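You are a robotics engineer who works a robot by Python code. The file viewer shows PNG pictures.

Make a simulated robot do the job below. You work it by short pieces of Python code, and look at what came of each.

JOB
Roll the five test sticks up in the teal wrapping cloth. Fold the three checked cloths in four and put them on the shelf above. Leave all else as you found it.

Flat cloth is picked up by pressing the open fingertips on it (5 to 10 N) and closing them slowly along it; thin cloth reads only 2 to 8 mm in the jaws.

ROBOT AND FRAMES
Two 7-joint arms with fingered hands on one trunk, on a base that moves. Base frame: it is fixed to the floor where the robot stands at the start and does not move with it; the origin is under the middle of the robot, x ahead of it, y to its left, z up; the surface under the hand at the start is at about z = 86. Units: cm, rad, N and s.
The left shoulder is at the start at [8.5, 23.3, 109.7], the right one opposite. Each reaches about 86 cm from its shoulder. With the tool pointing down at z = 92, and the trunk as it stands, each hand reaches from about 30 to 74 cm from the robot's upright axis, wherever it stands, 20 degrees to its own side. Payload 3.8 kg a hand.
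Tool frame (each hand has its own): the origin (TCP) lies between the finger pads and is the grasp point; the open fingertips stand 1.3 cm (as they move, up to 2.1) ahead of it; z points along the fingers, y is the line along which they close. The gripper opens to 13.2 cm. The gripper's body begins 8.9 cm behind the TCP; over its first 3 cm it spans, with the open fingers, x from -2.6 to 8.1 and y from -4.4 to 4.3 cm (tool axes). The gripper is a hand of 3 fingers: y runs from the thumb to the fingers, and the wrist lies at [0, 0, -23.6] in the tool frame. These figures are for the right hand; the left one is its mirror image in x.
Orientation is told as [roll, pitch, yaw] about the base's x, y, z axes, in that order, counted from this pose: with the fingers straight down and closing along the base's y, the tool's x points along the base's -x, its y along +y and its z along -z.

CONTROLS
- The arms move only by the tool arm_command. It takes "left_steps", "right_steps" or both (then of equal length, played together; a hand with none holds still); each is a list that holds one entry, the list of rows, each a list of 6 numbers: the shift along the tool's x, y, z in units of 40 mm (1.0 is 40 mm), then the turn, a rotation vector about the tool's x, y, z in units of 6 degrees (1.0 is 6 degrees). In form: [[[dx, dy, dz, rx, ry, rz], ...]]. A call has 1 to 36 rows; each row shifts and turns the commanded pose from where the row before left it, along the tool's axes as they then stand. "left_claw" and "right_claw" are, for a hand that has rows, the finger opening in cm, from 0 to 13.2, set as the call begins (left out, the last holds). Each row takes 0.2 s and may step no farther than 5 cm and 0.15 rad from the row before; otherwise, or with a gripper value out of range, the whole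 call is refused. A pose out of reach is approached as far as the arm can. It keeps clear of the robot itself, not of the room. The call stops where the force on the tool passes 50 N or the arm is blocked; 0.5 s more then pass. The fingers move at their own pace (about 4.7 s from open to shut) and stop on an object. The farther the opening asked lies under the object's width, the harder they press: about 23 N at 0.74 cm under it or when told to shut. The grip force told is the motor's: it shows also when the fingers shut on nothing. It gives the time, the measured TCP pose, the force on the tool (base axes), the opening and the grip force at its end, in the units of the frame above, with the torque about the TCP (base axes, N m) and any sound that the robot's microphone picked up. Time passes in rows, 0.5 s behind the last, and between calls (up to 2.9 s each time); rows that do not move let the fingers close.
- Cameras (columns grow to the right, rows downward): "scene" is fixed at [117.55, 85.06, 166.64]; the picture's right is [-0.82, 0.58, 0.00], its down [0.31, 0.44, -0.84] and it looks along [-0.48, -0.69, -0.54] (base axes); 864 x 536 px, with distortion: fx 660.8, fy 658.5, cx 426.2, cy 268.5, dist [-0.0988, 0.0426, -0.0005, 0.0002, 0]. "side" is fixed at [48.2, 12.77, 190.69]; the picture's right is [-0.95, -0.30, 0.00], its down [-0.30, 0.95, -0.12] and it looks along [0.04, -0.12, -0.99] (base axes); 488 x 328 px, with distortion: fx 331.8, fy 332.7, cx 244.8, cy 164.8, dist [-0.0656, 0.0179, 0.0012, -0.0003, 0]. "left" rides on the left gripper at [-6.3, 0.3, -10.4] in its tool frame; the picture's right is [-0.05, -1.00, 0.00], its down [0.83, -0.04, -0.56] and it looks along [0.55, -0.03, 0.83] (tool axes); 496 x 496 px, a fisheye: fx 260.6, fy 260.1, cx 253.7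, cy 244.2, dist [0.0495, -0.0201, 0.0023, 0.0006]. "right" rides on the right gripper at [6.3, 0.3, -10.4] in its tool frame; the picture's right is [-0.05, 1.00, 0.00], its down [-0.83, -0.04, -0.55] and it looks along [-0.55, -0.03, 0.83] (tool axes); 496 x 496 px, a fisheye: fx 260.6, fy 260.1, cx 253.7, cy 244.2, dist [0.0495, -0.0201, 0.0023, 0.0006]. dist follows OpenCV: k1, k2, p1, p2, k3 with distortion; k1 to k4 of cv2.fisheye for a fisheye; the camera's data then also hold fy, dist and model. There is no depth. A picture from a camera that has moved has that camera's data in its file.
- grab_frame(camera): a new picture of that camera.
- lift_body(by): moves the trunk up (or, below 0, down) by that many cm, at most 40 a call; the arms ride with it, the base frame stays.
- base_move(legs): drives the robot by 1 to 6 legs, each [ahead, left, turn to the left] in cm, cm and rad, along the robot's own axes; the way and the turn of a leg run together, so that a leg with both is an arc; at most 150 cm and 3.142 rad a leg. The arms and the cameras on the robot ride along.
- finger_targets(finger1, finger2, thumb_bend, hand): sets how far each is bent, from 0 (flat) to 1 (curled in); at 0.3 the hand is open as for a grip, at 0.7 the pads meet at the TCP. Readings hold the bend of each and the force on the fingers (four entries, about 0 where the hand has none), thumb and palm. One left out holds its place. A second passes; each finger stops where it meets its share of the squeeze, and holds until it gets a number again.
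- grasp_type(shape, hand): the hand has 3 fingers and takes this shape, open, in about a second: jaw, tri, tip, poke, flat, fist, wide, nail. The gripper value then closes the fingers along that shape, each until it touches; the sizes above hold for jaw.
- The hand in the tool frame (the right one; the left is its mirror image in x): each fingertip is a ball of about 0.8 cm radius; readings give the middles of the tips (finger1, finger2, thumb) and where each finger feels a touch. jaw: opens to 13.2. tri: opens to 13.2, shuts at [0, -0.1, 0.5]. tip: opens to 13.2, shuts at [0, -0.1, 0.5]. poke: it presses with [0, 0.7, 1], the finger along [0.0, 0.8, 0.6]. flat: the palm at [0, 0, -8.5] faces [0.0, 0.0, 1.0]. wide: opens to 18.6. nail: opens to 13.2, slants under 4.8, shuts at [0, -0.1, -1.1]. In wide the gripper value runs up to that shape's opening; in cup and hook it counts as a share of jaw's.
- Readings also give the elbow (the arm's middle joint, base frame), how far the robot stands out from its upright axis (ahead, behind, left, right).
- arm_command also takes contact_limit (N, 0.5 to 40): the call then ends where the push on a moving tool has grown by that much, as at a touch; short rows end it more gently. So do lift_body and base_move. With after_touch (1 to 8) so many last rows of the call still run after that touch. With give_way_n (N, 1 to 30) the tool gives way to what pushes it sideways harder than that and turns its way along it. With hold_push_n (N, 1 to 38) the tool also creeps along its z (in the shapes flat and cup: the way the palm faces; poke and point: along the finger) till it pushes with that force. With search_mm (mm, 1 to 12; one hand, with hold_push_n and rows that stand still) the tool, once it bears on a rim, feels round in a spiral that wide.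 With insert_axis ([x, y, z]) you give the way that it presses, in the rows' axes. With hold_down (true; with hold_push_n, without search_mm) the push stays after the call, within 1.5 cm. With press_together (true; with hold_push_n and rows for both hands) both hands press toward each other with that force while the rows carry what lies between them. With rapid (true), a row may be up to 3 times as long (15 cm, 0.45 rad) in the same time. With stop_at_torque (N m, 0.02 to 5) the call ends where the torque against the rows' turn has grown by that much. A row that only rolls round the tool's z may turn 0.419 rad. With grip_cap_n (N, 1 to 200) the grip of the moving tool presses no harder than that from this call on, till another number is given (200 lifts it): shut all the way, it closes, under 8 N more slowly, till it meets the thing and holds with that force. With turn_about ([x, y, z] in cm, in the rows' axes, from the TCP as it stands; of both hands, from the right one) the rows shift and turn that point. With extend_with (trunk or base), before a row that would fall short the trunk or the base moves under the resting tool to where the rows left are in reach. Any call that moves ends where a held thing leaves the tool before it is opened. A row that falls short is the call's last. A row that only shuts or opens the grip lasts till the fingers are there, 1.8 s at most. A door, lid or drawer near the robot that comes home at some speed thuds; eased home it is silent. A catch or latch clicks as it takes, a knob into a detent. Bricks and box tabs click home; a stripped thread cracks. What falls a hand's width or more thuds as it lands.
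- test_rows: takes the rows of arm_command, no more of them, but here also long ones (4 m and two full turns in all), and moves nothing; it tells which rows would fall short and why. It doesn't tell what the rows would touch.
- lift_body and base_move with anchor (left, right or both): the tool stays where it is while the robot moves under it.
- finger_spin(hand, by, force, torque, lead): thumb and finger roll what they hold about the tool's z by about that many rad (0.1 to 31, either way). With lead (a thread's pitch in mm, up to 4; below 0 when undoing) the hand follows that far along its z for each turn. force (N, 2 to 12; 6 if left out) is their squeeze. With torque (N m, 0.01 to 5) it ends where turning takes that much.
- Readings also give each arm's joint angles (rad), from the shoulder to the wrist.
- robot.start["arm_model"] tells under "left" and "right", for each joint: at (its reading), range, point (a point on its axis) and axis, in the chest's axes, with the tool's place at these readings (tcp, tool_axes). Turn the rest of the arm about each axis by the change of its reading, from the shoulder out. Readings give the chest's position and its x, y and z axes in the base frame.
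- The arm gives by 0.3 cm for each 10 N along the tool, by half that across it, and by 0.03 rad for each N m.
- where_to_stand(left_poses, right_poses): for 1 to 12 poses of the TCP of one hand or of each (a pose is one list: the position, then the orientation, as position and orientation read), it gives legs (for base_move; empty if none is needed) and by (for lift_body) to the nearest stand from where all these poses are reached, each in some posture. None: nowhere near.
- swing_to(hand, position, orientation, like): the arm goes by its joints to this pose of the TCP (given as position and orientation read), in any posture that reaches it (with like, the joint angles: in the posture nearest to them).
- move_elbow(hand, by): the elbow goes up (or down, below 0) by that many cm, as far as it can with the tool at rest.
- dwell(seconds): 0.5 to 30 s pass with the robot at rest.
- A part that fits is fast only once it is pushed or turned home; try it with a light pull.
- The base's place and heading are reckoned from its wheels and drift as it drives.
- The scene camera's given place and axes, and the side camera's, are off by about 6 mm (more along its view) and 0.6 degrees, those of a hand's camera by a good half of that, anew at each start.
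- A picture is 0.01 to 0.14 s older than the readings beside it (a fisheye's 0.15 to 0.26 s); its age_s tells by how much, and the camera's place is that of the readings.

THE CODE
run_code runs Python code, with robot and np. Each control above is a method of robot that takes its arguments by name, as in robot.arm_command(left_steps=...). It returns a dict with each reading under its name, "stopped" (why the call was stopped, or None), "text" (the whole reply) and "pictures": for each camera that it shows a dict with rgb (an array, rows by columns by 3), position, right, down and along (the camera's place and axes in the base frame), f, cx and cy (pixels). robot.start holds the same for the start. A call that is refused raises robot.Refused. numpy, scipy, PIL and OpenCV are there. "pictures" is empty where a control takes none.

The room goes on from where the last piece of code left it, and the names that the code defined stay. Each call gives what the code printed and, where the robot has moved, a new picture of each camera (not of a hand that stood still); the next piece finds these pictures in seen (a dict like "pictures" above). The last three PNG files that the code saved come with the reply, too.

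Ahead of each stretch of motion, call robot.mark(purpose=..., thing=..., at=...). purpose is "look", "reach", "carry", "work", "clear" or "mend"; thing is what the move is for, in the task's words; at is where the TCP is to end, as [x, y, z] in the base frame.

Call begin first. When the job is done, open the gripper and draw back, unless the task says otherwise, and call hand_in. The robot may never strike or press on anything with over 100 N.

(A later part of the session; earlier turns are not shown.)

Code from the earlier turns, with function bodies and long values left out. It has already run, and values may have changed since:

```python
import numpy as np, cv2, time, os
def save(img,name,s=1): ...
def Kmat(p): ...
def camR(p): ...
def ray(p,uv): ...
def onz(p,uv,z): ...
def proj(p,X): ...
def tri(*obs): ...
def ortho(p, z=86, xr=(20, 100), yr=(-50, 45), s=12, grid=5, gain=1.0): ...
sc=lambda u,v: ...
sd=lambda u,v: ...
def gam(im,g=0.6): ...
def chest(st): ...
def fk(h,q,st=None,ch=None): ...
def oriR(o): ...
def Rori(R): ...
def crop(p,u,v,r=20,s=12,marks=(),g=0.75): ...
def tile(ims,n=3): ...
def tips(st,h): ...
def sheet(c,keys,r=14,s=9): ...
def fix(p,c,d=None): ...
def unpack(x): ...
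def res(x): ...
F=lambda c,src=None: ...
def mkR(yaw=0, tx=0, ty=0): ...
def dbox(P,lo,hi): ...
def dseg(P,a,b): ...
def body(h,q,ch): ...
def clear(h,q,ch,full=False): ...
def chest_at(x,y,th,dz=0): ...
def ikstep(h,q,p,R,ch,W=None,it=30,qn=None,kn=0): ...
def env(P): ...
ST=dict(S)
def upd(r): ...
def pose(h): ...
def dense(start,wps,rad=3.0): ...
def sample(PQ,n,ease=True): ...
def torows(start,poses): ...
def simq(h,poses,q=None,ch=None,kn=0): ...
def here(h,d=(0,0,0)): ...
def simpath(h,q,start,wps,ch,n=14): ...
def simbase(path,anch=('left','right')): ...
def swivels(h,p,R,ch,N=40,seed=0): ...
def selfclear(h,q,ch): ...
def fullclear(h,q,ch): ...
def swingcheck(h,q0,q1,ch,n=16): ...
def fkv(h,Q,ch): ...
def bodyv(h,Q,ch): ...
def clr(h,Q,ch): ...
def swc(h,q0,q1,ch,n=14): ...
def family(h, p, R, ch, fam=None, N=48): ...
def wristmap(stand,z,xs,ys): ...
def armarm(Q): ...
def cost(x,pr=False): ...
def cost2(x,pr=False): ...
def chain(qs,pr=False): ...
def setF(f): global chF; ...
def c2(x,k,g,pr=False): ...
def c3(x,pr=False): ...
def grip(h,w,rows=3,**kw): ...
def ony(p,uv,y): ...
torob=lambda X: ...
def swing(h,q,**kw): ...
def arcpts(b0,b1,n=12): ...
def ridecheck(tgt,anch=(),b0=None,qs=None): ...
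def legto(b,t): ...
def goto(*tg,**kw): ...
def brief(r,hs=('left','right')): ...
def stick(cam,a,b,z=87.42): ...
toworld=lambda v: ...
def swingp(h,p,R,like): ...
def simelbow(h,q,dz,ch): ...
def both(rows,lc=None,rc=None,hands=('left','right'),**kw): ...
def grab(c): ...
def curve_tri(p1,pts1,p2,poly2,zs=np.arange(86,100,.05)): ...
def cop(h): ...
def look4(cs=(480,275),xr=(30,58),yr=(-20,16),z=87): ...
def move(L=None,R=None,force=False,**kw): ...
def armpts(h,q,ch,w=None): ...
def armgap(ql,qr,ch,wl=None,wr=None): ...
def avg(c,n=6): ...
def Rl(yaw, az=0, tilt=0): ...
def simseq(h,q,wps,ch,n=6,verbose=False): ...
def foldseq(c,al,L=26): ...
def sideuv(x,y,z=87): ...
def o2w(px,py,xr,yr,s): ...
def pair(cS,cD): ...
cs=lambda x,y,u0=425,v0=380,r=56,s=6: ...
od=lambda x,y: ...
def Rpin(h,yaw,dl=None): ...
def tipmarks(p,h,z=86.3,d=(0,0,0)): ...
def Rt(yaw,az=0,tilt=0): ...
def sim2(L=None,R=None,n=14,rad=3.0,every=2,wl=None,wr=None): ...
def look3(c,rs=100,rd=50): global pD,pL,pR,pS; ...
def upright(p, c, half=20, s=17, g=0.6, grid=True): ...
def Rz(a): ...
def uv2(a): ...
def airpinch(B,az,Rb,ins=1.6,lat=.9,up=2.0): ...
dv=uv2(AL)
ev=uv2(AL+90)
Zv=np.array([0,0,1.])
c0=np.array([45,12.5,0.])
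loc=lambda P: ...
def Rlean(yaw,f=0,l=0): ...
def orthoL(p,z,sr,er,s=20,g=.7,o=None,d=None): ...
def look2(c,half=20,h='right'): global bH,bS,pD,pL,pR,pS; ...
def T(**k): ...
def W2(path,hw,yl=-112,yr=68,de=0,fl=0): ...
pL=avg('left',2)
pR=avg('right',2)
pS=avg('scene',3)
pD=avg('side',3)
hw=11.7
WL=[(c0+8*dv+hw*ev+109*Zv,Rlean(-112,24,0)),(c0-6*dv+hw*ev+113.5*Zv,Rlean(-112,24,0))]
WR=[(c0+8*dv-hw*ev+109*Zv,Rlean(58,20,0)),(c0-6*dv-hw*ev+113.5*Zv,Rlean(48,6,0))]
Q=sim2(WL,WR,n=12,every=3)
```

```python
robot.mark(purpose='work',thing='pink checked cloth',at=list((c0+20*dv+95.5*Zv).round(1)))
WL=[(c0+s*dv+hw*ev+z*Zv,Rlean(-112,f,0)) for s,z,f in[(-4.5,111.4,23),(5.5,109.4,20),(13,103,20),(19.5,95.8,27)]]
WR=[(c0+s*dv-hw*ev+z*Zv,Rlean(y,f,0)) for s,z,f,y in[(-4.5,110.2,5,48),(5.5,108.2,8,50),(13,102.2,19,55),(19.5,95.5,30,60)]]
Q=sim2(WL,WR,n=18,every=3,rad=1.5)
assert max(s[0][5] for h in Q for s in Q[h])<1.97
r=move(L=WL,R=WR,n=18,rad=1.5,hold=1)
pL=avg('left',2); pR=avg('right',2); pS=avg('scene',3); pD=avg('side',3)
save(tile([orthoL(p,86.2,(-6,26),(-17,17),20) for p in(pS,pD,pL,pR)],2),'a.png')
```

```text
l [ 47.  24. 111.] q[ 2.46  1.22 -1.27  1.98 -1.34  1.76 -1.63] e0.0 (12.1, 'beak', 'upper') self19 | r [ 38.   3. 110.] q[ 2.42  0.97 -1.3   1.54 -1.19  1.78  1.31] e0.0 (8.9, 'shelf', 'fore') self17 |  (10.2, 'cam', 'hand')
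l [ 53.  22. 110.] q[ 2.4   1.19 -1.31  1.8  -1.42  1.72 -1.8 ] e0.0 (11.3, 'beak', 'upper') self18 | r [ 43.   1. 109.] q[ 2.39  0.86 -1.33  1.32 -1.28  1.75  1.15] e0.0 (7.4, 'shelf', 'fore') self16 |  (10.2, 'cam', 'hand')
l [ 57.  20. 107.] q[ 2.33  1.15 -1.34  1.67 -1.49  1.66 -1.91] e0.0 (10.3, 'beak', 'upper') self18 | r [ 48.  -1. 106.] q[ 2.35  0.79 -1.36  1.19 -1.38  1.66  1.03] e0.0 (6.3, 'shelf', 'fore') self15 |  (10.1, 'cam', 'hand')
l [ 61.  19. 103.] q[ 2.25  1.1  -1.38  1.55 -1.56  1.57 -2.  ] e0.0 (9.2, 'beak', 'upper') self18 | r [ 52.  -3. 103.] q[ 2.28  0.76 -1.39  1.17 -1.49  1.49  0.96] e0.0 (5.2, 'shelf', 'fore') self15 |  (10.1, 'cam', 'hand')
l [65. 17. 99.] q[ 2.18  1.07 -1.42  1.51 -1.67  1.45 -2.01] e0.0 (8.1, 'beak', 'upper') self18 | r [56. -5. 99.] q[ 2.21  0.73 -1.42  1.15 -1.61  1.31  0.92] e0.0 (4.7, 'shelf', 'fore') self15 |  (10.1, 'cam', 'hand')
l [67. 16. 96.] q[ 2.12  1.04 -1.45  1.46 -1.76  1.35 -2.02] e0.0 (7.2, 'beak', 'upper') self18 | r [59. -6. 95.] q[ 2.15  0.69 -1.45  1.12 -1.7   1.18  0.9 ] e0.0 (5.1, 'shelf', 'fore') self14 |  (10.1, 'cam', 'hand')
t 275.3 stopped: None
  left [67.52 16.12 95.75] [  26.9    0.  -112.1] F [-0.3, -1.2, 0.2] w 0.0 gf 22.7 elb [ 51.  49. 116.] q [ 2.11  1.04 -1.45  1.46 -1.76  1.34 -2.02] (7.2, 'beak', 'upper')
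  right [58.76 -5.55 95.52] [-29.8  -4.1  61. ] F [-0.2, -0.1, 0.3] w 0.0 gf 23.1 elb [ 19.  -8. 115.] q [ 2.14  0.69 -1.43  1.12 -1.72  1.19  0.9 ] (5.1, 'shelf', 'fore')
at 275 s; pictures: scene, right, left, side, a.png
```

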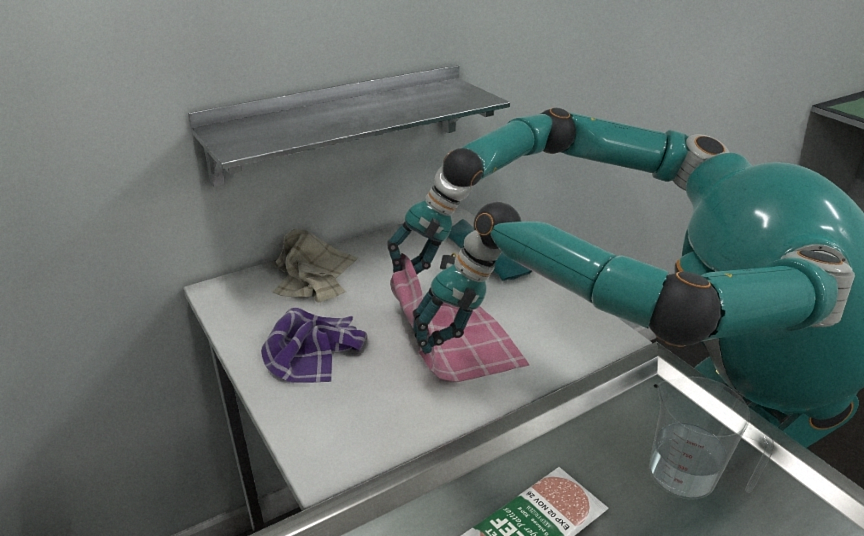

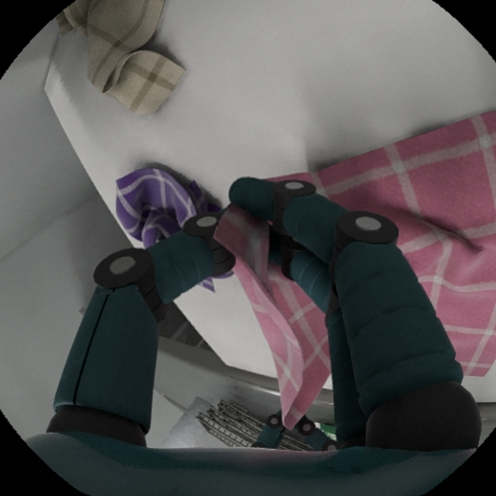

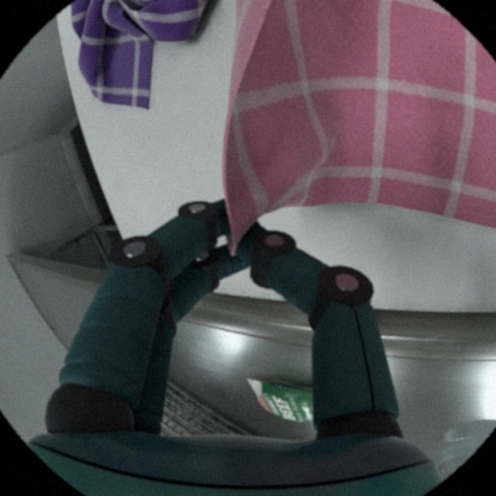

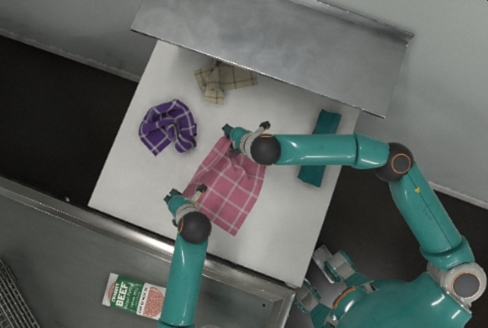

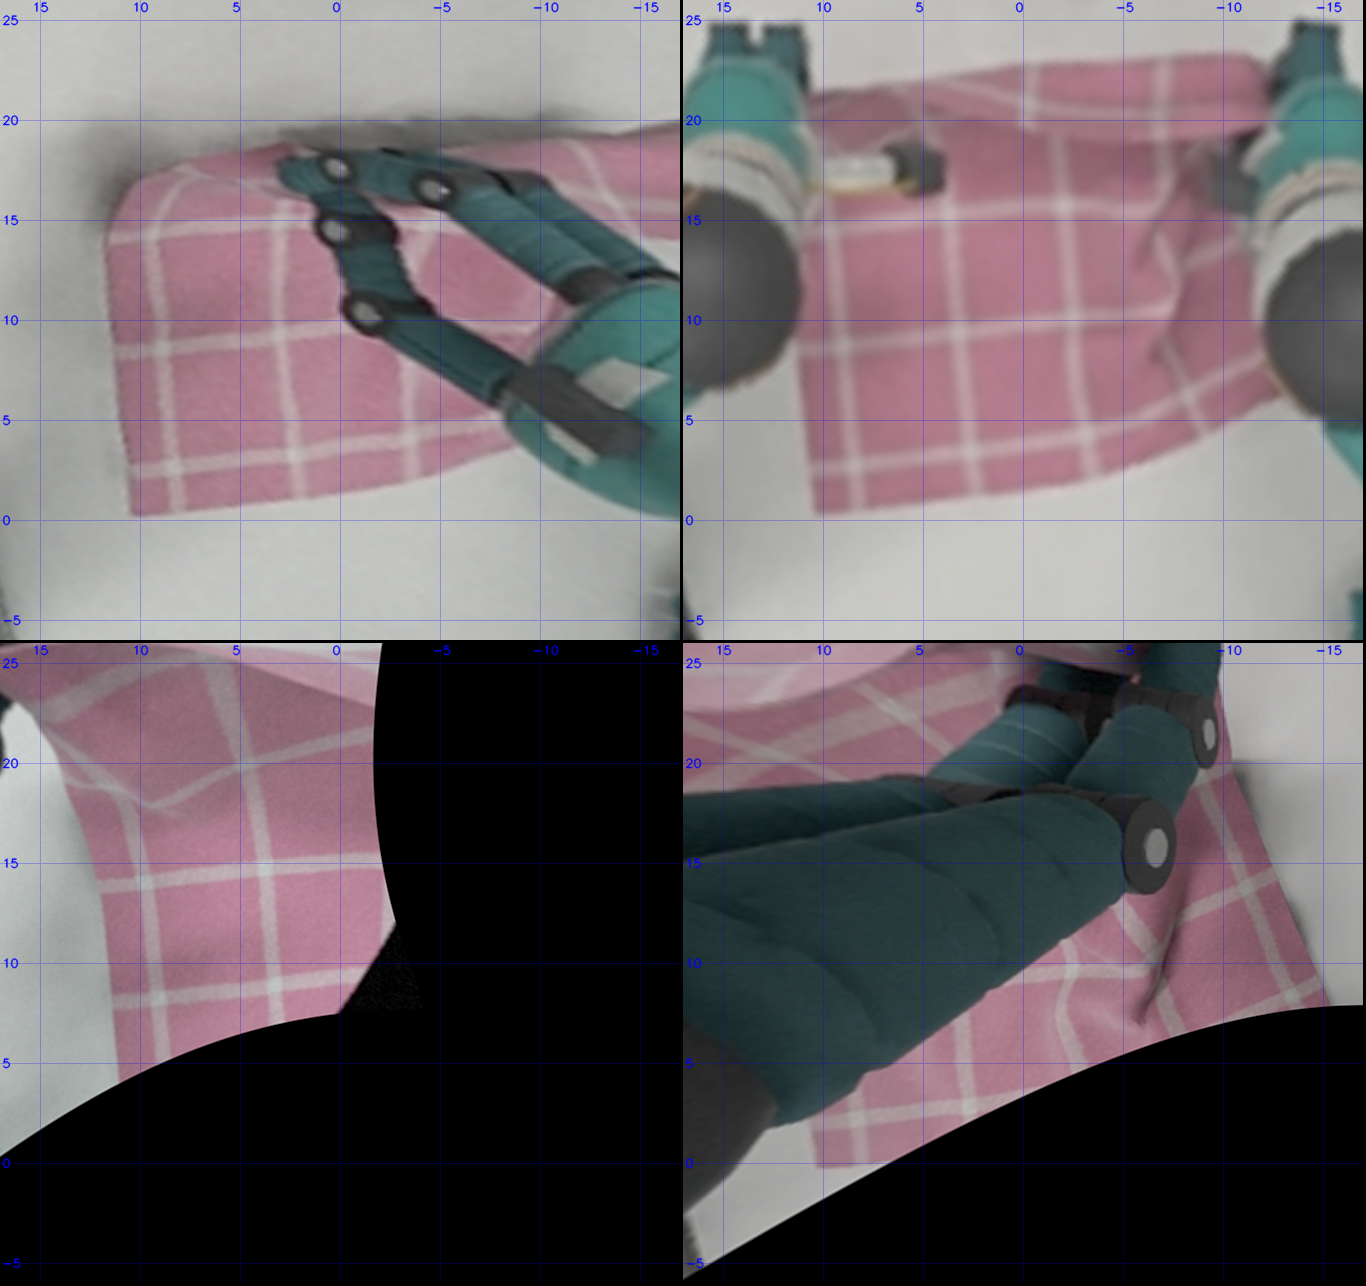

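```python
def LP(s,e,z): return c0+s*dv+e*ev+z*Zv
WL=[(LP(12,10.7,96.6),Rlean(-108,30,0)),(LP(5,9.7,93.3),Rlean(-102,38,0)),(LP(1.9,9.2,89.6),Rlean(-100,42,6))]
WR=[(LP(15,-12.3,96.6),Rlean(62,34,-6)),(LP(10.7,-12.7,93.3),Rlean(68,40,-8)),(LP(8.6,-12.9,89.6),Rlean(72,44,-4))]
Q=sim2(WL,WR,n=10,every=2,rad=2)
pl=sample(dense(pose('left'),WL,2),10); pr=sample(dense(pose('right'),WR,2),10)
print([round(float(np.linalg.norm(a[0]-b[0])),1) for a,b in zip(pl,pr)])
```

```text
l [64. 17. 96.] q[ 2.13  1.09 -1.45  1.64 -1.79  1.37 -1.85] e0.0 (7.5, 'beak', 'upper') self18 | r [56. -5. 96.] q[ 2.17  0.76 -1.47  1.31 -1.8   1.21  1.03] e0.0 (4.5, 'shelf', 'fore') self15 |  (9.3, 'cam', 'hand')
l [60. 18. 96.] q[ 2.15  1.14 -1.45  1.86 -1.85  1.42 -1.63] e0.0 (7.8, 'beak', 'upper') self19 | r [53. -4. 96.] q[ 2.18  0.84 -1.51  1.53 -1.9   1.24  1.16] e0.0 (4.5, 'shelf', 'fore') self16 |  (8.5, 'cam', 'hand')
l [56. 19. 94.] q[ 2.13  1.15 -1.47  2.08 -1.98  1.46 -1.35] e0.0 (7.5, 'beak', 'upper') self19 | r [51. -4. 94.] q[ 2.16  0.9  -1.56  1.72 -2.04  1.24  1.27] e0.0 (5.0, 'shelf', 'fore') self16 |  (8.2, 'cam', 'hand')
l [52. 20. 92.] q[ 2.1   1.07 -1.52  2.22 -2.12  1.57 -1.09] e0.0 (7.0, 'beak', 'upper') self16 | r [49. -3. 91.] q[ 2.12  0.95 -1.59  1.87 -2.19  1.2   1.36] e0.0 (6.0, 'shelf', 'fore') self17 |  (8.1, 'cam', 'hand')
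l [50. 20. 90.] q[ 2.08  0.98 -1.57  2.26 -2.18  1.67 -0.97] e0.0 (6.3, 'beak', 'upper') self14 | r [48. -3. 90.] q[ 2.08  0.97 -1.61  1.93 -2.28  1.17  1.4 ] e0.0 (6.9, 'shelf', 'fore') self17 |  (7.8, 'cam', 'hand')
[23.3, 23.3, 23.2, 23.2, 23.1, 23.0, 23.1, 23.1, 23.1, 23.1]
at 275 s; pictures: none, as the robot has not moved
```

```python
robot.mark(purpose='work',thing='pink checked cloth',at=list(LP(5,-2,89.6).round(1)))
r=move(L=WL,R=WR,n=11,rad=2,hold=1)
def lookO(sr=(-6,26),er=(-19,15),z=86.4,n=2):
    global pL,pR,pS,pD
    pL=avg('left',n); pR=avg('right',n); pS=avg('scene',3); pD=avg('side',3)
    save(tile([orthoL(p,z,sr,er,20) for p in(pS,pD,pL,pR)],2),'a.png')
lookO()
```

```text
t 278.1 stopped: None
  left [50.17 20.33 89.65] [  42.1   -2.6 -100.7] F [-0.8, -0.6, 0.4] w 0.0 gf 23.0 elb [ 52.  48. 115.] q [ 2.08  0.98 -1.56  2.26 -2.17  1.68 -0.97] (6.2, 'beak', 'upper')
  right [48.13 -2.58 89.55] [-43.7   6.   69.6] F [-0.2, 0.1, 0.3] w 0.0 gf 22.5 elb [ 11. -14. 114.] q [ 2.08  0.98 -1.61  1.94 -2.28  1.16  1.4 ] (6.9, 'shelf', 'fore')
at 278 s; pictures: scene, right, left, side, a.png
```

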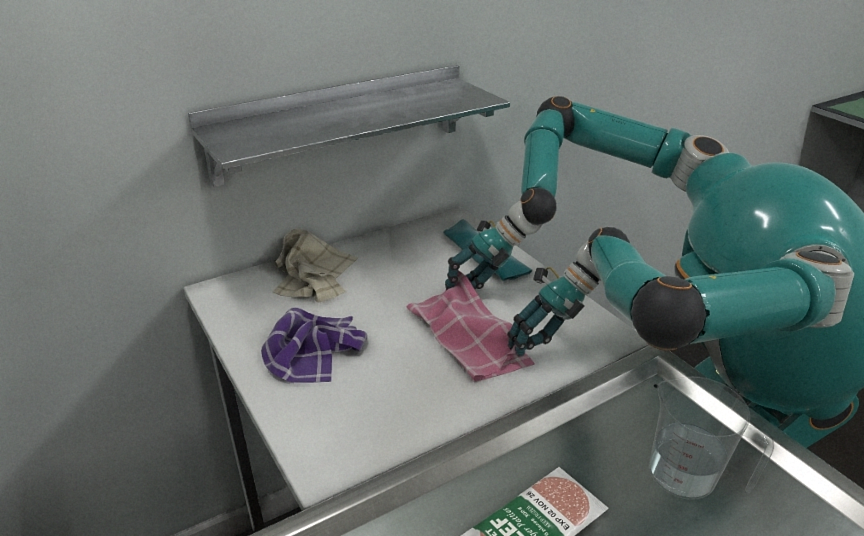

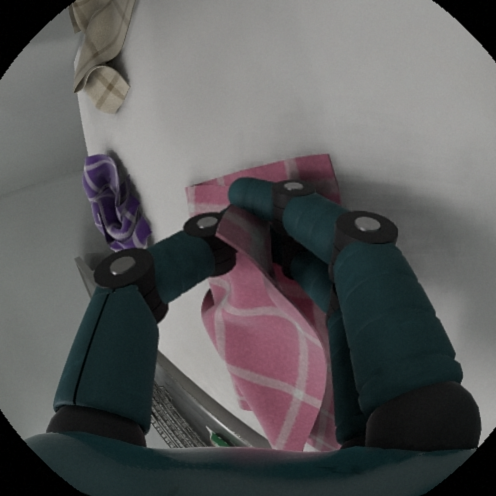

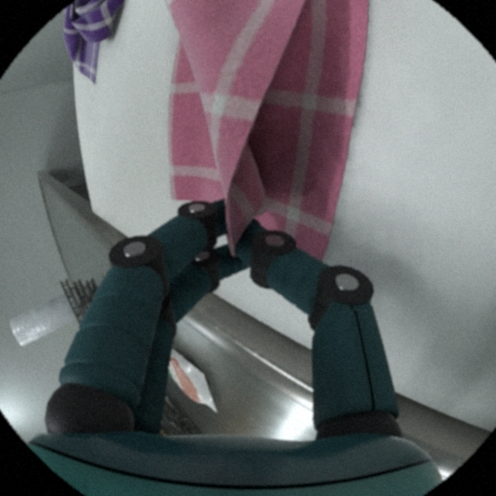

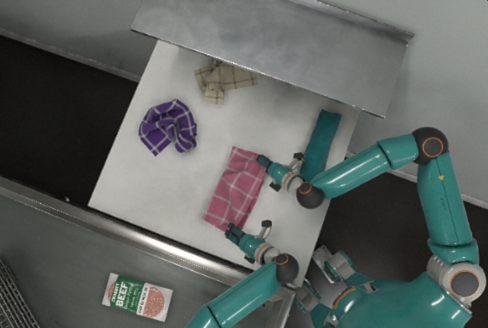

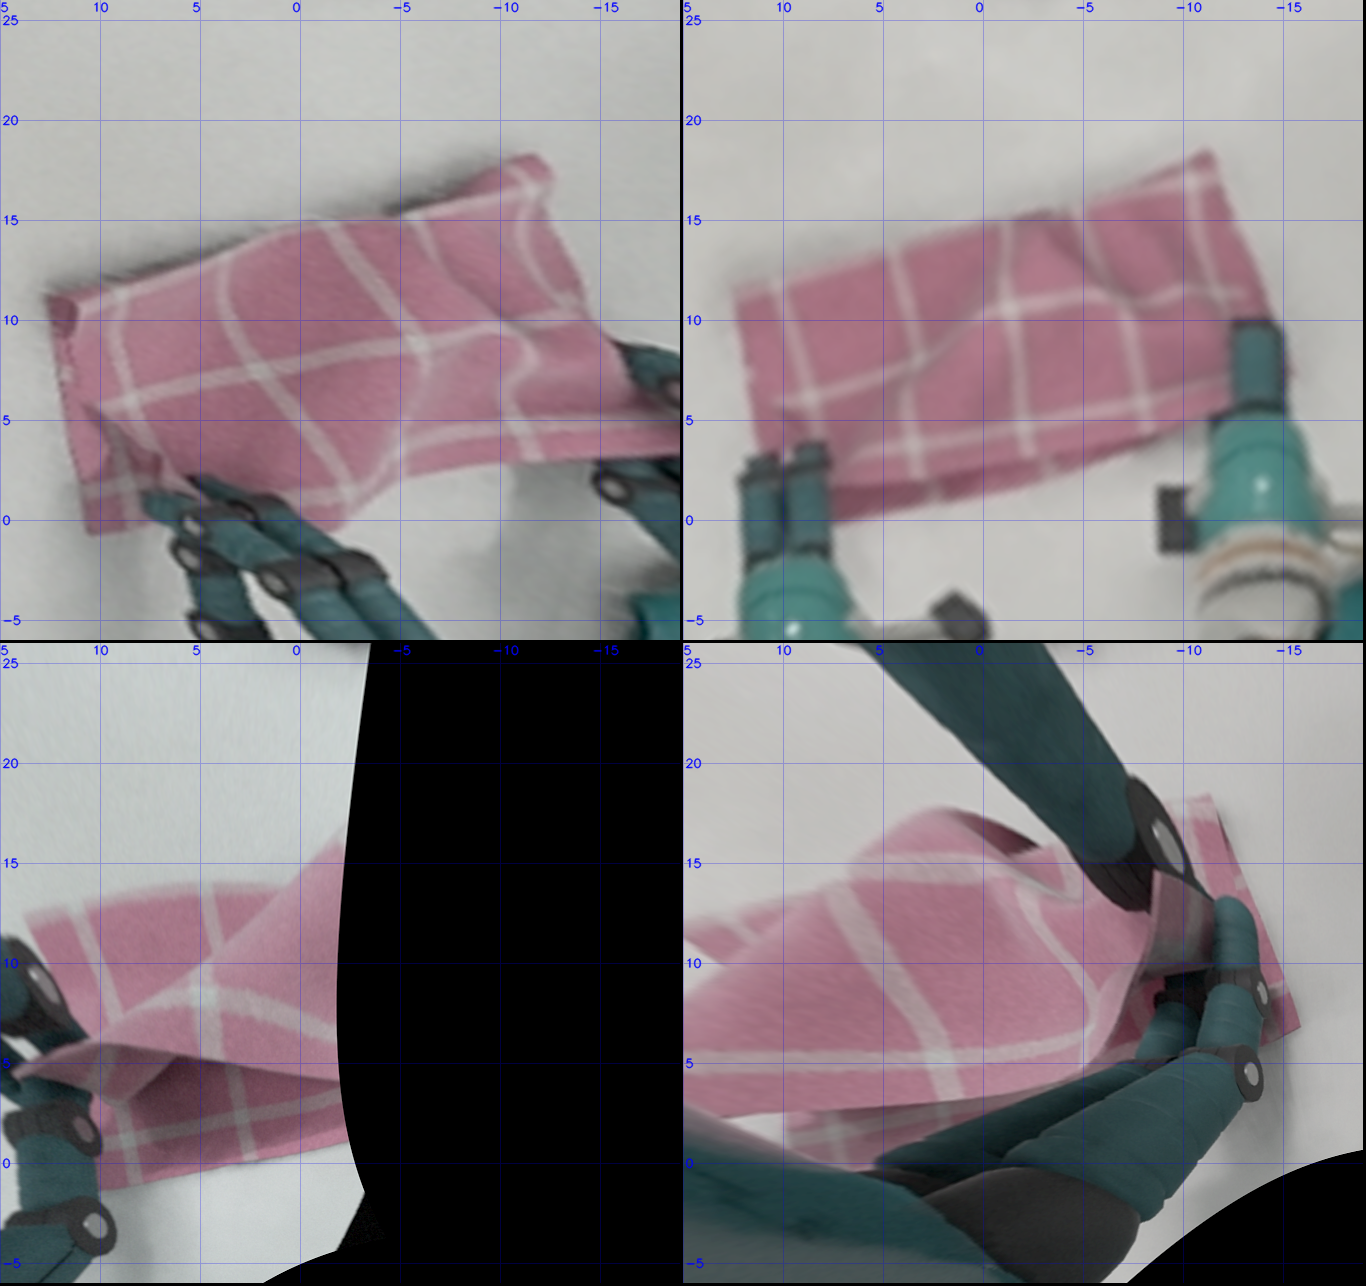

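```python
robot.mark(purpose='clear',thing='pink checked cloth',at=list(LP(0,0,97).round(1)))
RL1=pose('left')[1]; RR1=pose('right')[1]
r=move(L=[(LP(1.0,9.3,89.3),RL1)],R=[(LP(8.4,-13.3,89.3),RR1)],n=2,hold=3,lc=2.4,rc=2.4)
i0=orthoL(grab('side'),86.4,(-6,26),(-19,15),20)
WL=[(LP(-1.2,9.3,91.5),Rlean(-100,38,6)),(LP(0,10,98),Rlean(-100,20,0))]
WR=[(LP(5.8,-14,91.3),Rlean(72,42,-4)),(LP(-3,-14,100),Rlean(72,25,0))]
Q=sim2(WL,WR,n=6,every=2,rad=1.5)
assert max(s[0][3] for s in Q['left'])<2.46
r=move(L=WL,R=WR,n=6,rad=1.5,hold=1)
lookO(); save(i0,'b.png')
```

```text
t 279.6 stopped: None
  left [49.41 20.68 89.25] [  42.1   -2.6 -100.7] F [-0.8, -0.9, 0.4] w 2.52 gf 0.1 elb [ 52.  47. 114.] q [ 2.07  0.97 -1.56  2.28 -2.18  1.7  -0.94] (6.1, 'beak', 'upper')
  right [47.85 -3.06 89.36] [-43.7   6.   69.7] F [-0.1, 0.1, 0.5] w 2.4 gf 0.0 elb [ 11. -14. 115.] q [ 2.08  0.99 -1.62  1.94 -2.28  1.14  1.41] (7.0, 'shelf', 'fore')
l [48. 22. 92.] q[ 2.13  1.02 -1.47  2.3  -1.98  1.69 -1.  ] e0.0 (7.4, 'beak', 'upper') self13 | r [44. -2. 93.] q[ 2.16  1.08 -1.59  2.05 -2.11  1.21  1.36] e0.0 (7.1, 'shelf', 'fore') self18 |  (8.9, 'cam', 'hand')
l [48. 22. 96.] q[ 2.16  1.13 -1.36  2.18 -1.72  1.6  -1.21] e0.0 (8.2, 'beak', 'upper') self18 | r [40. -0. 97.] q[ 2.27  1.16 -1.52  2.09 -1.77  1.28  1.23] e0.0 (8.1, 'shelf', 'fore') self19 |  (10.3, 'cam', 'hand')
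l [49. 22. 98.] q[ 2.18  1.16 -1.32  2.08 -1.58  1.59 -1.33] e0.0 (8.5, 'beak', 'upper') self19 | r [ 37.   1. 100.] q[ 2.33  1.2  -1.47  2.08 -1.57  1.35  1.15] e0.0 (9.1, 'shelf', 'fore') self19 |  (11.9, 'cam', 'hand')
t 281.4 stopped: None
  left [48.68 21.82 98.04] [  19.7   -4.1 -100.8] F [-0.6, -0.7, -0.2] w 2.53 gf 0.0 elb [ 51.  53. 119.] q [ 2.19  1.17 -1.32  2.09 -1.58  1.59 -1.33] (8.4, 'beak', 'upper')
  right [36.91  0.73 99.98] [-25.2   1.8  71.7] F [-0.2, -0.5, 0.1] w 2.4 gf 0.0 elb [  5. -15. 122.] q [ 2.33  1.2  -1.46  2.09 -1.57  1.35  1.16] (9.1, 'shelf', 'fore')
at 281 s; pictures: scene, right, left, side, a.png, b.png
```

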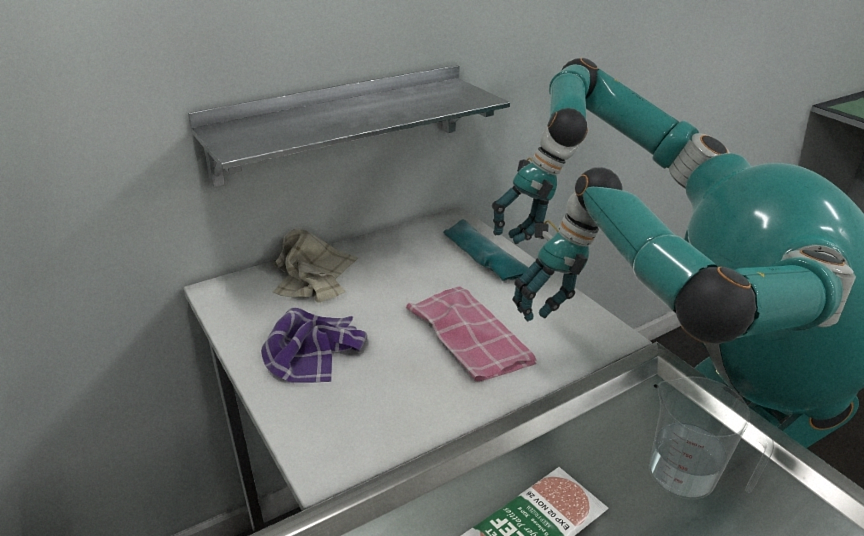

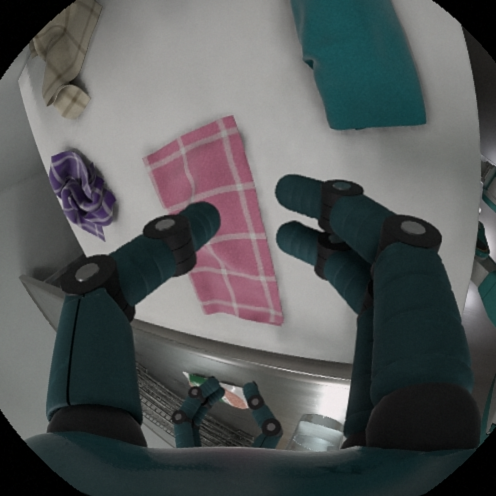

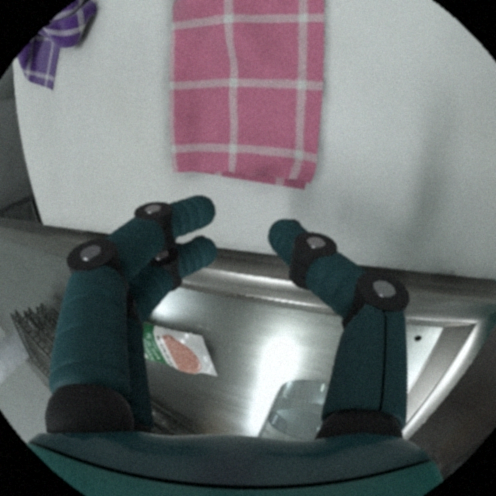

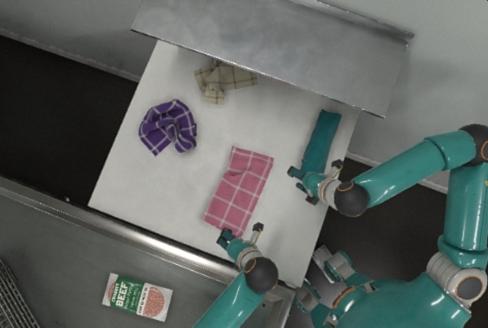

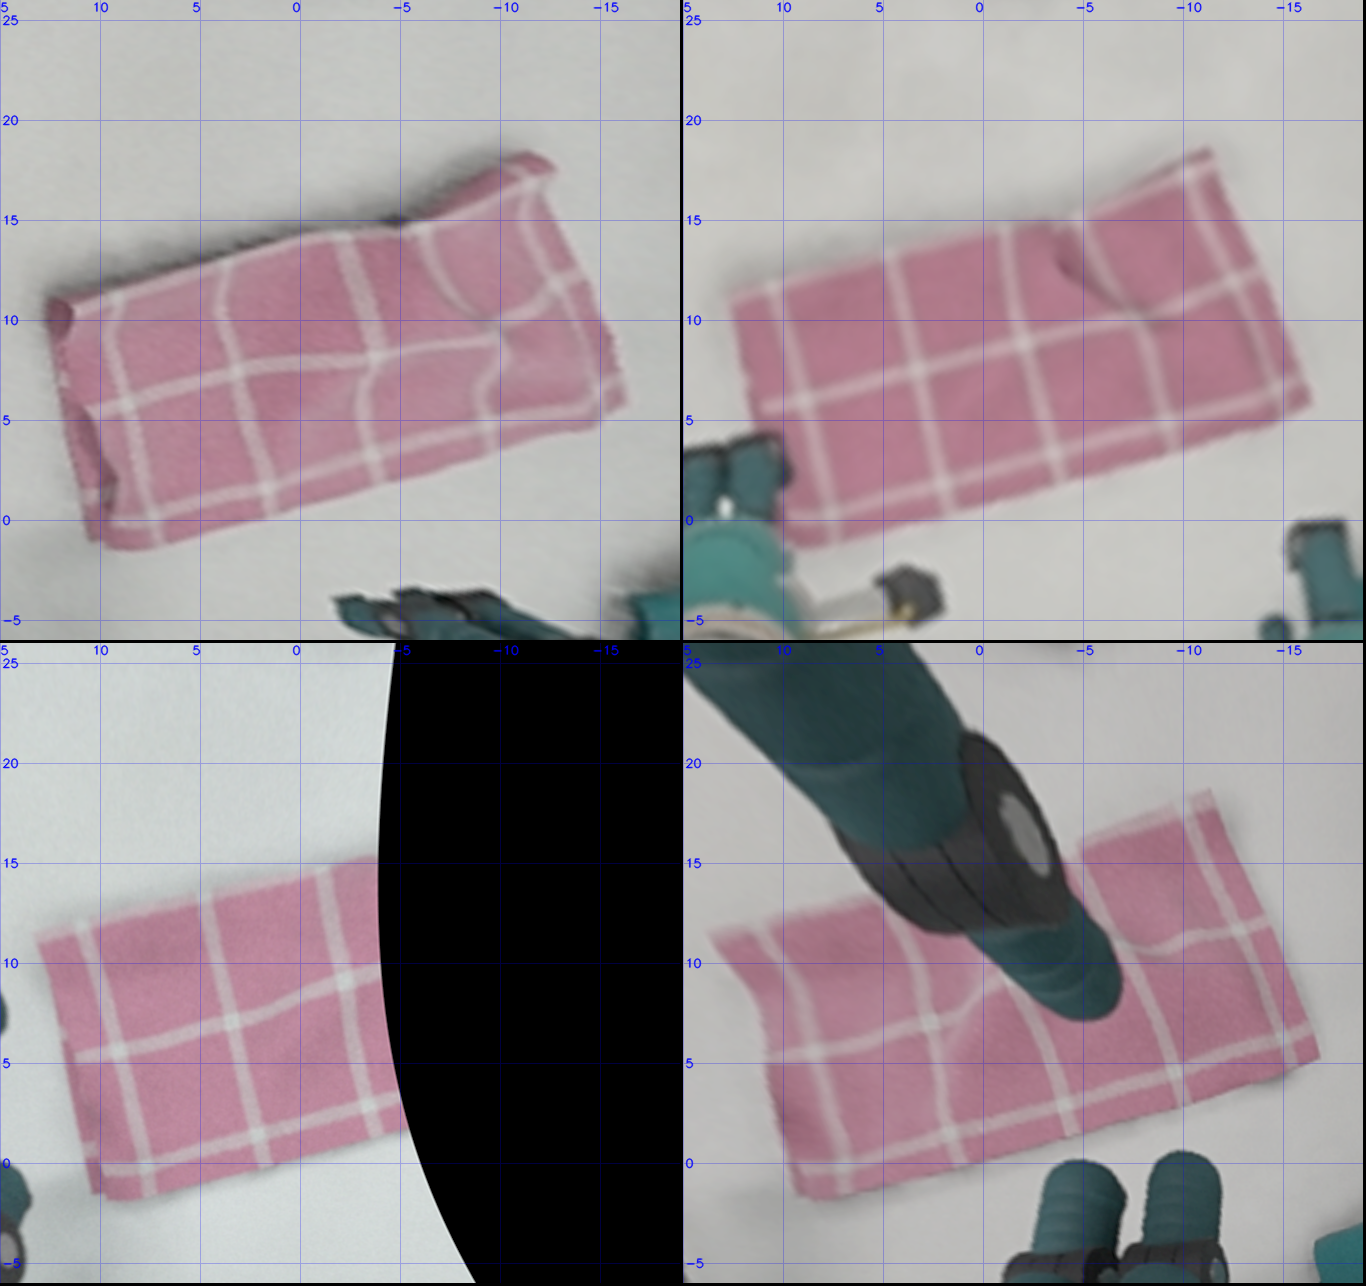

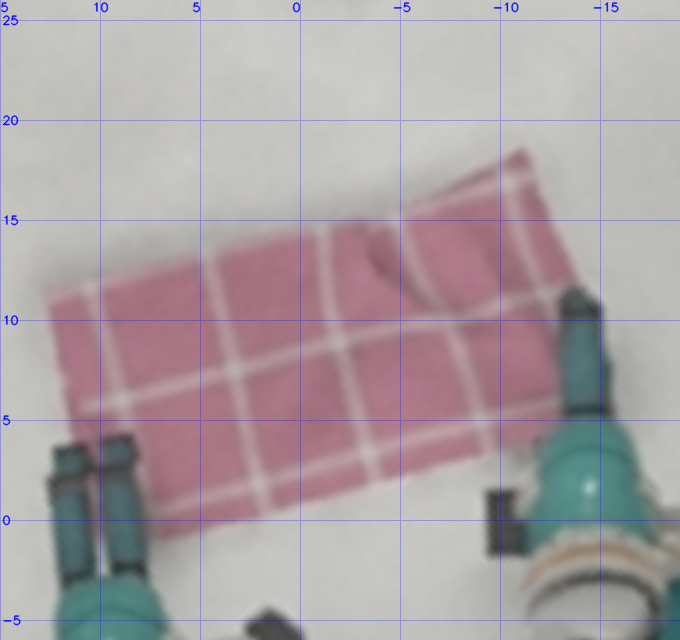

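```python
print(ST['stands out'],ST['robot x, y, heading'])
b=ST['robot x, y, heading']
def orthoB(p,z,r=45,s=7.5,g=.55):
    th=b[2]; return orthoL(p,z,(-r,r),(-r,r),s,g,o=np.array([b[0],b[1],0]),d=np.array([np.cos(th),np.sin(th),0]))
save(tile([orthoB(pD,10),orthoB(pR,10)],2),'a.png')
```

```text
[56.0, 28.0, 47.0, 48.0] [-0.19, 37.71, -0.582]
at 281 s; pictures: a.png
```

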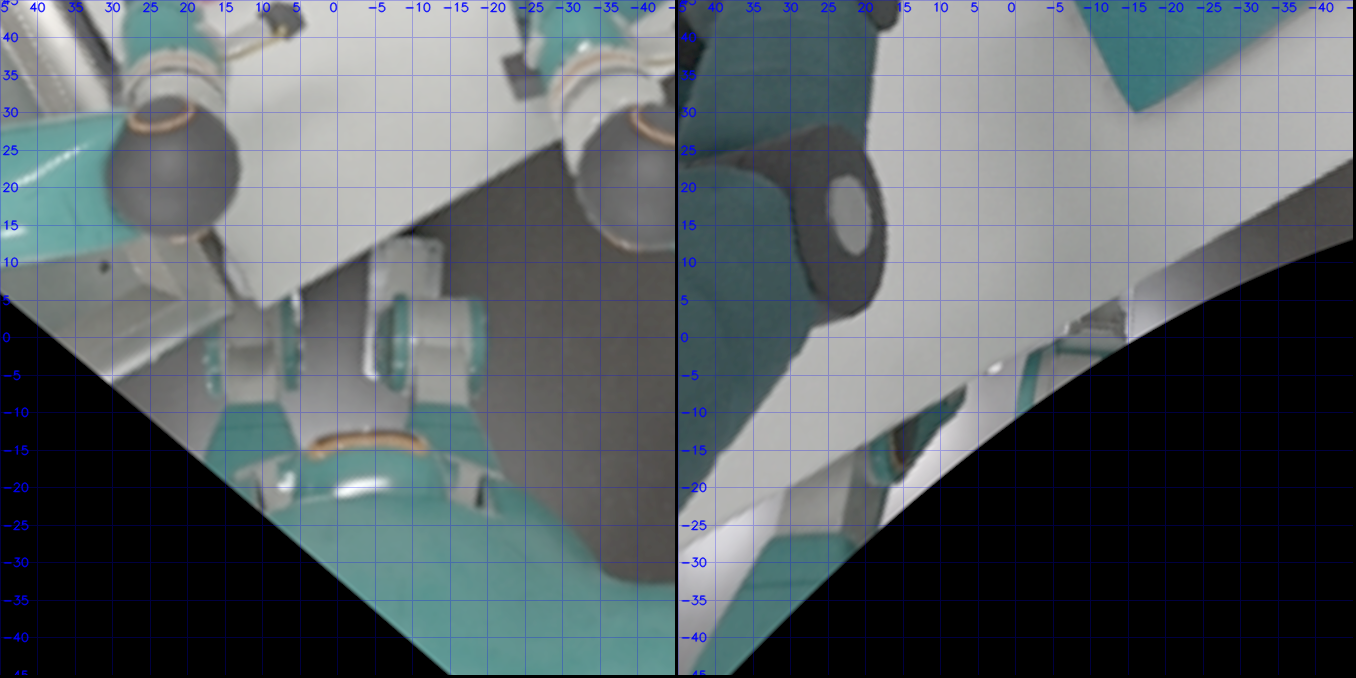

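```python
M=LP(8.7,-2.1,0); print(M)
Rm=Rpin('left',-7)
WL=[(M+np.array([-1,4,95]),Rt(-30,-22,6)),(M+91*Zv,Rm)]
WR=[((17,6,103),Rlean(85,8,0))]
Q=sim2(WL,WR,n=13,every=4,wl=5.5)
SST=(-0.8,13,-1.15)
ch=chest(ST); o=simseq('left',Q['left'][-1][0],[(M+87.6*Zv,Rm),(M+104*Zv,Rt(-7,-60,8))],ch,verbose=True)
qs=ridecheck(SST,('left',),qs={'left':o[-1][3],'right':Q['right'][-1][0]})
chS=chest_at(*SST)
o=simseq('left',qs['left'],[((60,-2,122),Rt(-3,-93,35)),((65,-14,135),Rt(-3,-93,58)),((65,-31,133),Rt(-3,-93,62)),((65,-21.7,122),Rt(-3,-93,48)),((65,-12,127),Rt(-3,-93,45)),((74,0,112),Rt(-3,-93,15)),((78,3,92),Rt(-3,-93,0))],chS,verbose=True)
```

```text
[52.28   7.294  0.   ]
l [50. 18. 97.] q[ 2.18  1.01 -1.35  1.84 -1.53  1.61 -0.93] e0.0 (8.2, 'beak', 'upper') self17 | r [ 31.   2. 101.] q[ 2.37  1.3  -1.42  2.22 -1.42  1.42  1.12] e0.0 (11.9, 'shelf', 'fore') self19 |  (15.3, 'hand', 'hand')
l [51. 13. 95.] q[ 2.17  0.86 -1.36  1.54 -1.47  1.6  -0.53] e0.0 (8.1, 'beak', 'upper') self16 | r [ 24.   4. 102.] q[ 2.43  1.4  -1.37  2.34 -1.23  1.48  1.07] e0.0 (12.9, 'wall', 'upper') self15 |  (18.7, 'hand', 'fing')
l [52.  8. 92.] q[ 2.13  0.65 -1.4   1.16 -1.41  1.6  -0.2 ] e0.0 (8.2, 'beak', 'upper') self14 | r [ 18.   6. 103.] q[ 2.49  1.48 -1.31  2.45 -1.02  1.54  1.04] e0.0 (12.7, 'wall', 'upper') self12 |  (25.6, 'hand', 'fing')
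l [52.  7. 91.] q[ 2.12  0.62 -1.4   1.1  -1.41  1.6  -0.17] e0.0 (8.3, 'beak', 'upper') self14 | r [ 17.   6. 103.] q[ 2.49  1.49 -1.3   2.45 -1.    1.55  1.03] e0.0 (12.7, 'wall', 'upper') self11 |  (26.6, 'hand', 'fing')
   l [52.3  7.3 87.6] ((7.4, 'beak', 'upper'), 0.0, np.float64(0.44)) [ 2.07  0.61 -1.42  1.12 -1.44  1.55 -0.16] [ 48.  37. 112.]
   l [ 52.3   7.3 104. ] ((8.0, 'beak', 'upper'), 0.0, np.float64(0.34)) [ 2.3   0.72 -1.31  1.15 -1.37  1.67 -0.15] [ 47.  39. 120.]
  left [11.4 10.9 10.9 11.1 11.7 12.4 13.  13.7 14.3 14.3 14.  13.1 12.4] [ 52.    7.4 104.4] [ 2.2   2.45 -1.23  2.24 -1.11  1.82 -0.2 ]
  right [13.  11.2  9.5  7.9  6.3  4.9  3.6  2.4  1.3  0.3 -0.6 -1.3 -1.9] [ -3.5 -22.7 103.3] [ 2.49  1.49 -1.3   2.45 -1.    1.55  1.03]
   l [ 60  -2 122] ((13.1, 'beak', 'upper'), 0.0, np.float64(0.15)) [ 2.31  2.1  -1.01  1.54 -1.08  1.85 -0.25] [ 52.  28. 118.]
   l [ 65 -14 135] ((17.3, 'table', 'upper'), 0.0, np.float64(0.18)) [ 2.44  1.7  -0.9   1.   -1.28  1.7  -0.36] [ 53.  17. 123.]
   l [ 65 -31 133] ((12.2, 'wall', 'hand'), 0.0, np.float64(0.38)) [ 2.36  1.38 -0.96  0.75 -1.32  1.4  -0.44] [ 52.   6. 124.]
   l [ 65.  -21.7 122. ] ((7.0, 'shelf', 'hand'), 0.0, np.float64(0.57)) [ 2.09  1.73 -0.97  1.23 -1.17  1.44 -0.33] [ 55.  17. 119.]
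   l [ 65 -12 127] ((9.3, 'shelf', 'hand'), 0.0, np.float64(0.25)) [ 2.25  1.81 -0.9   1.16 -1.22  1.75 -0.35] [ 54.  19. 121.]
   l [ 74   0 112] ((16.2, 'shelf', 'hand'), 0.0, np.float64(0.06)) [ 2.06  1.89 -1.09  1.01 -1.38  1.95 -0.76] [ 54.  21. 119.]
   l [78  3 92] ((13.5, 'table', 'hand'), 0.0, np.float64(0.14)) [ 1.71  1.9  -1.46  1.13 -1.23  1.5  -0.85] [ 55.  22. 117.]
at 281 s; pictures: none, as the robot has not moved
```

```python
qhang=np.array([2.3,0.72,-1.31,1.15,-1.37,1.67,-0.15]); bF=ST['robot x, y, heading']
def ride(h,q,b0,b1,anchor):
    p,R,_,_=fk(h,q,ch=chest_at(*b0)); m=1e9; qm=0; em=0
    for b_ in arcpts(b0,b1,10):
        ch=chest_at(*b_)
        if anchor: q,e=ikstep(h,q,p,R,ch); em=max(em,e)
        m=min(m,clr(h,q[None],ch)[0][0]); qm=max(qm,q[1])
    return q,round(m,1),round(qm,2),round(em,1)
def shelfseq(x,az=-93):
    yf=-15.6-(x-24.2)*0.054
    return [((x-2,yf+8,131),Rt(-3,az,50)),((x,yf+2,135),Rt(-3,az,60)),((x,yf-13,133),Rt(-3,az,62)),((x,yf-4,122),Rt(-3,az,48)),((x,yf+5,127),Rt(-3,az,45))]
for st in [(-.6,18,-.85),(-.6,14,-.85),(-.6,10,-.85),(-.6,18,-1.0),(-.6,14,-1.0),(-.6,10,-1.0),(-.6,24,-.9),(3,8,-.8),(3,10,-.9)]:
  for x in(33,49,65):
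    chS=chest_at(*st); 
    q,e=ikstep('left',qhang,np.array([x-2,-8.,131]),Rt(-3,-93,50),chS,it=60)
    o=simseq('left',q,shelfseq(x)[1:],chS)
    print(st,x,'err',max(a[1] for a in o),'clr',min(a[0] for a in o)[0],'q2',round(max(a[3][1] for a in o),2),'q4min',round(min(a[3][3] for a in o),2),'q6',round(max(a[3][5] for a in o),2))
  q,e=ikstep('left',qhang,np.array([78,3,87.5]),Rt(0),chS,it=60); print('   purple',round(e,1),q.round(2))
```

```text
(-0.6, 18, -0.85) 33 err 0.0 clr 6.9 q2 0.96 q4min 1.43 q6 1.88
(-0.6, 18, -0.85) 49 err 0.0 clr 6.9 q2 1.37 q4min 1.02 q6 1.48
(-0.6, 18, -0.85) 65 err 5.0 clr 6.9 q2 1.22 q4min 0.24 q6 1.5
   purple 0.0 [ 1.86  1.19 -1.41  0.69 -1.4   1.55 -0.81]
(-0.6, 14, -0.85) 33 err 0.0 clr 6.9 q2 1.06 q4min 1.57 q6 1.88
(-0.6, 14, -0.85) 49 err 0.0 clr 6.9 q2 1.16 q4min 1.19 q6 1.9
(-0.6, 14, -0.85) 65 err 2.6 clr 6.9 q2 1.35 q4min 0.26 q6 1.51
   purple 0.0 [ 1.82  1.33 -1.41  0.86 -1.37  1.52 -0.79]
(-0.6, 10, -0.85) 33 err 0.0 clr 6.9 q2 1.16 q4min 1.69 q6 1.88
(-0.6, 10, -0.85) 49 err 0.0 clr 6.9 q2 1.32 q4min 1.33 q6 1.84
(-0.6, 10, -0.85) 65 err 0.4 clr 6.9 q2 1.45 q4min 0.24 q6 1.65
   purple 0.0 [ 1.56  1.4  -0.99  0.96 -1.56  1.63 -0.78]
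(-0.6, 18, -1.0) 33 err 0.0 clr 6.9 q2 1.13 q4min 1.57 q6 1.93
(-0.6, 18, -1.0) 49 err 0.0 clr 6.9 q2 1.33 q4min 1.2 q6 1.86
(-0.6, 18, -1.0) 65 err 2.0 clr 6.9 q2 1.48 q4min 0.2 q6 1.62
   purple 0.0 [ 1.38  1.39 -0.65  0.92 -1.73  1.72 -0.73]
(-0.6, 14, -1.0) 33 err 0.0 clr 6.9 q2 1.19 q4min 1.69 q6 1.96
(-0.6, 14, -1.0) 49 err 0.0 clr 6.9 q2 1.44 q4min 1.34 q6 1.85
(-0.6, 14, -1.0) 65 err 0.0 clr 6.9 q2 1.38 q4min 0.34 q6 1.9
   purple 0.0 [ 1.27  1.52 -0.67  1.03 -1.6   1.66 -0.73]
(-0.6, 10, -1.0) 33 err 0.0 clr 6.9 q2 1.29 q4min 1.8 q6 1.96
(-0.6, 10, -1.0) 49 err 0.0 clr 6.9 q2 1.57 q4min 1.46 q6 1.83
(-0.6, 10, -1.0) 65 err 0.0 clr 6.9 q2 1.48 q4min 0.68 q6 1.92
   purple 0.0 [ 1.15  1.64 -0.67  1.1  -1.49  1.59 -0.76]
(-0.6, 24, -0.9) 33 err 0.0 clr 6.9 q2 1.04 q4min 1.24 q6 1.68
(-0.6, 24, -0.9) 49 err 0.0 clr 6.9 q2 1.28 q4min 0.74 q6 1.47
(-0.6, 24, -0.9) 65 err 7.8 clr 6.7 q2 1.07 q4min 0.18 q6 1.47
   purple 0.0 [ 1.89  1.01 -1.42  0.37 -1.41  1.58 -0.9 ]
(3, 8, -0.8) 33 err 0.0 clr 6.9 q2 0.99 q4min 1.75 q6 1.97
(3, 8, -0.8) 49 err 0.0 clr 6.9 q2 1.29 q4min 1.44 q6 1.83
(3, 8, -0.8) 65 err 0.0 clr 6.9 q2 1.36 q4min 0.72 q6 1.75
   purple 0.0 [ 1.52  1.46 -0.97  1.2  -1.53  1.61 -0.65]
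(3, 10, -0.9) 33 err 0.0 clr 6.9 q2 1.07 q4min 1.77 q6 1.97
(3, 10, -0.9) 49 err 0.0 clr 6.9 q2 1.38 q4min 1.47 q6 1.84
(3, 10, -0.9) 65 err 0.0 clr 6.9 q2 1.34 q4min 0.79 q6 1.91
   purple 0.0 [ 1.25  1.54 -0.67  1.25 -1.57  1.65 -0.62]
at 281 s; pictures: none, as the robot has not moved
```

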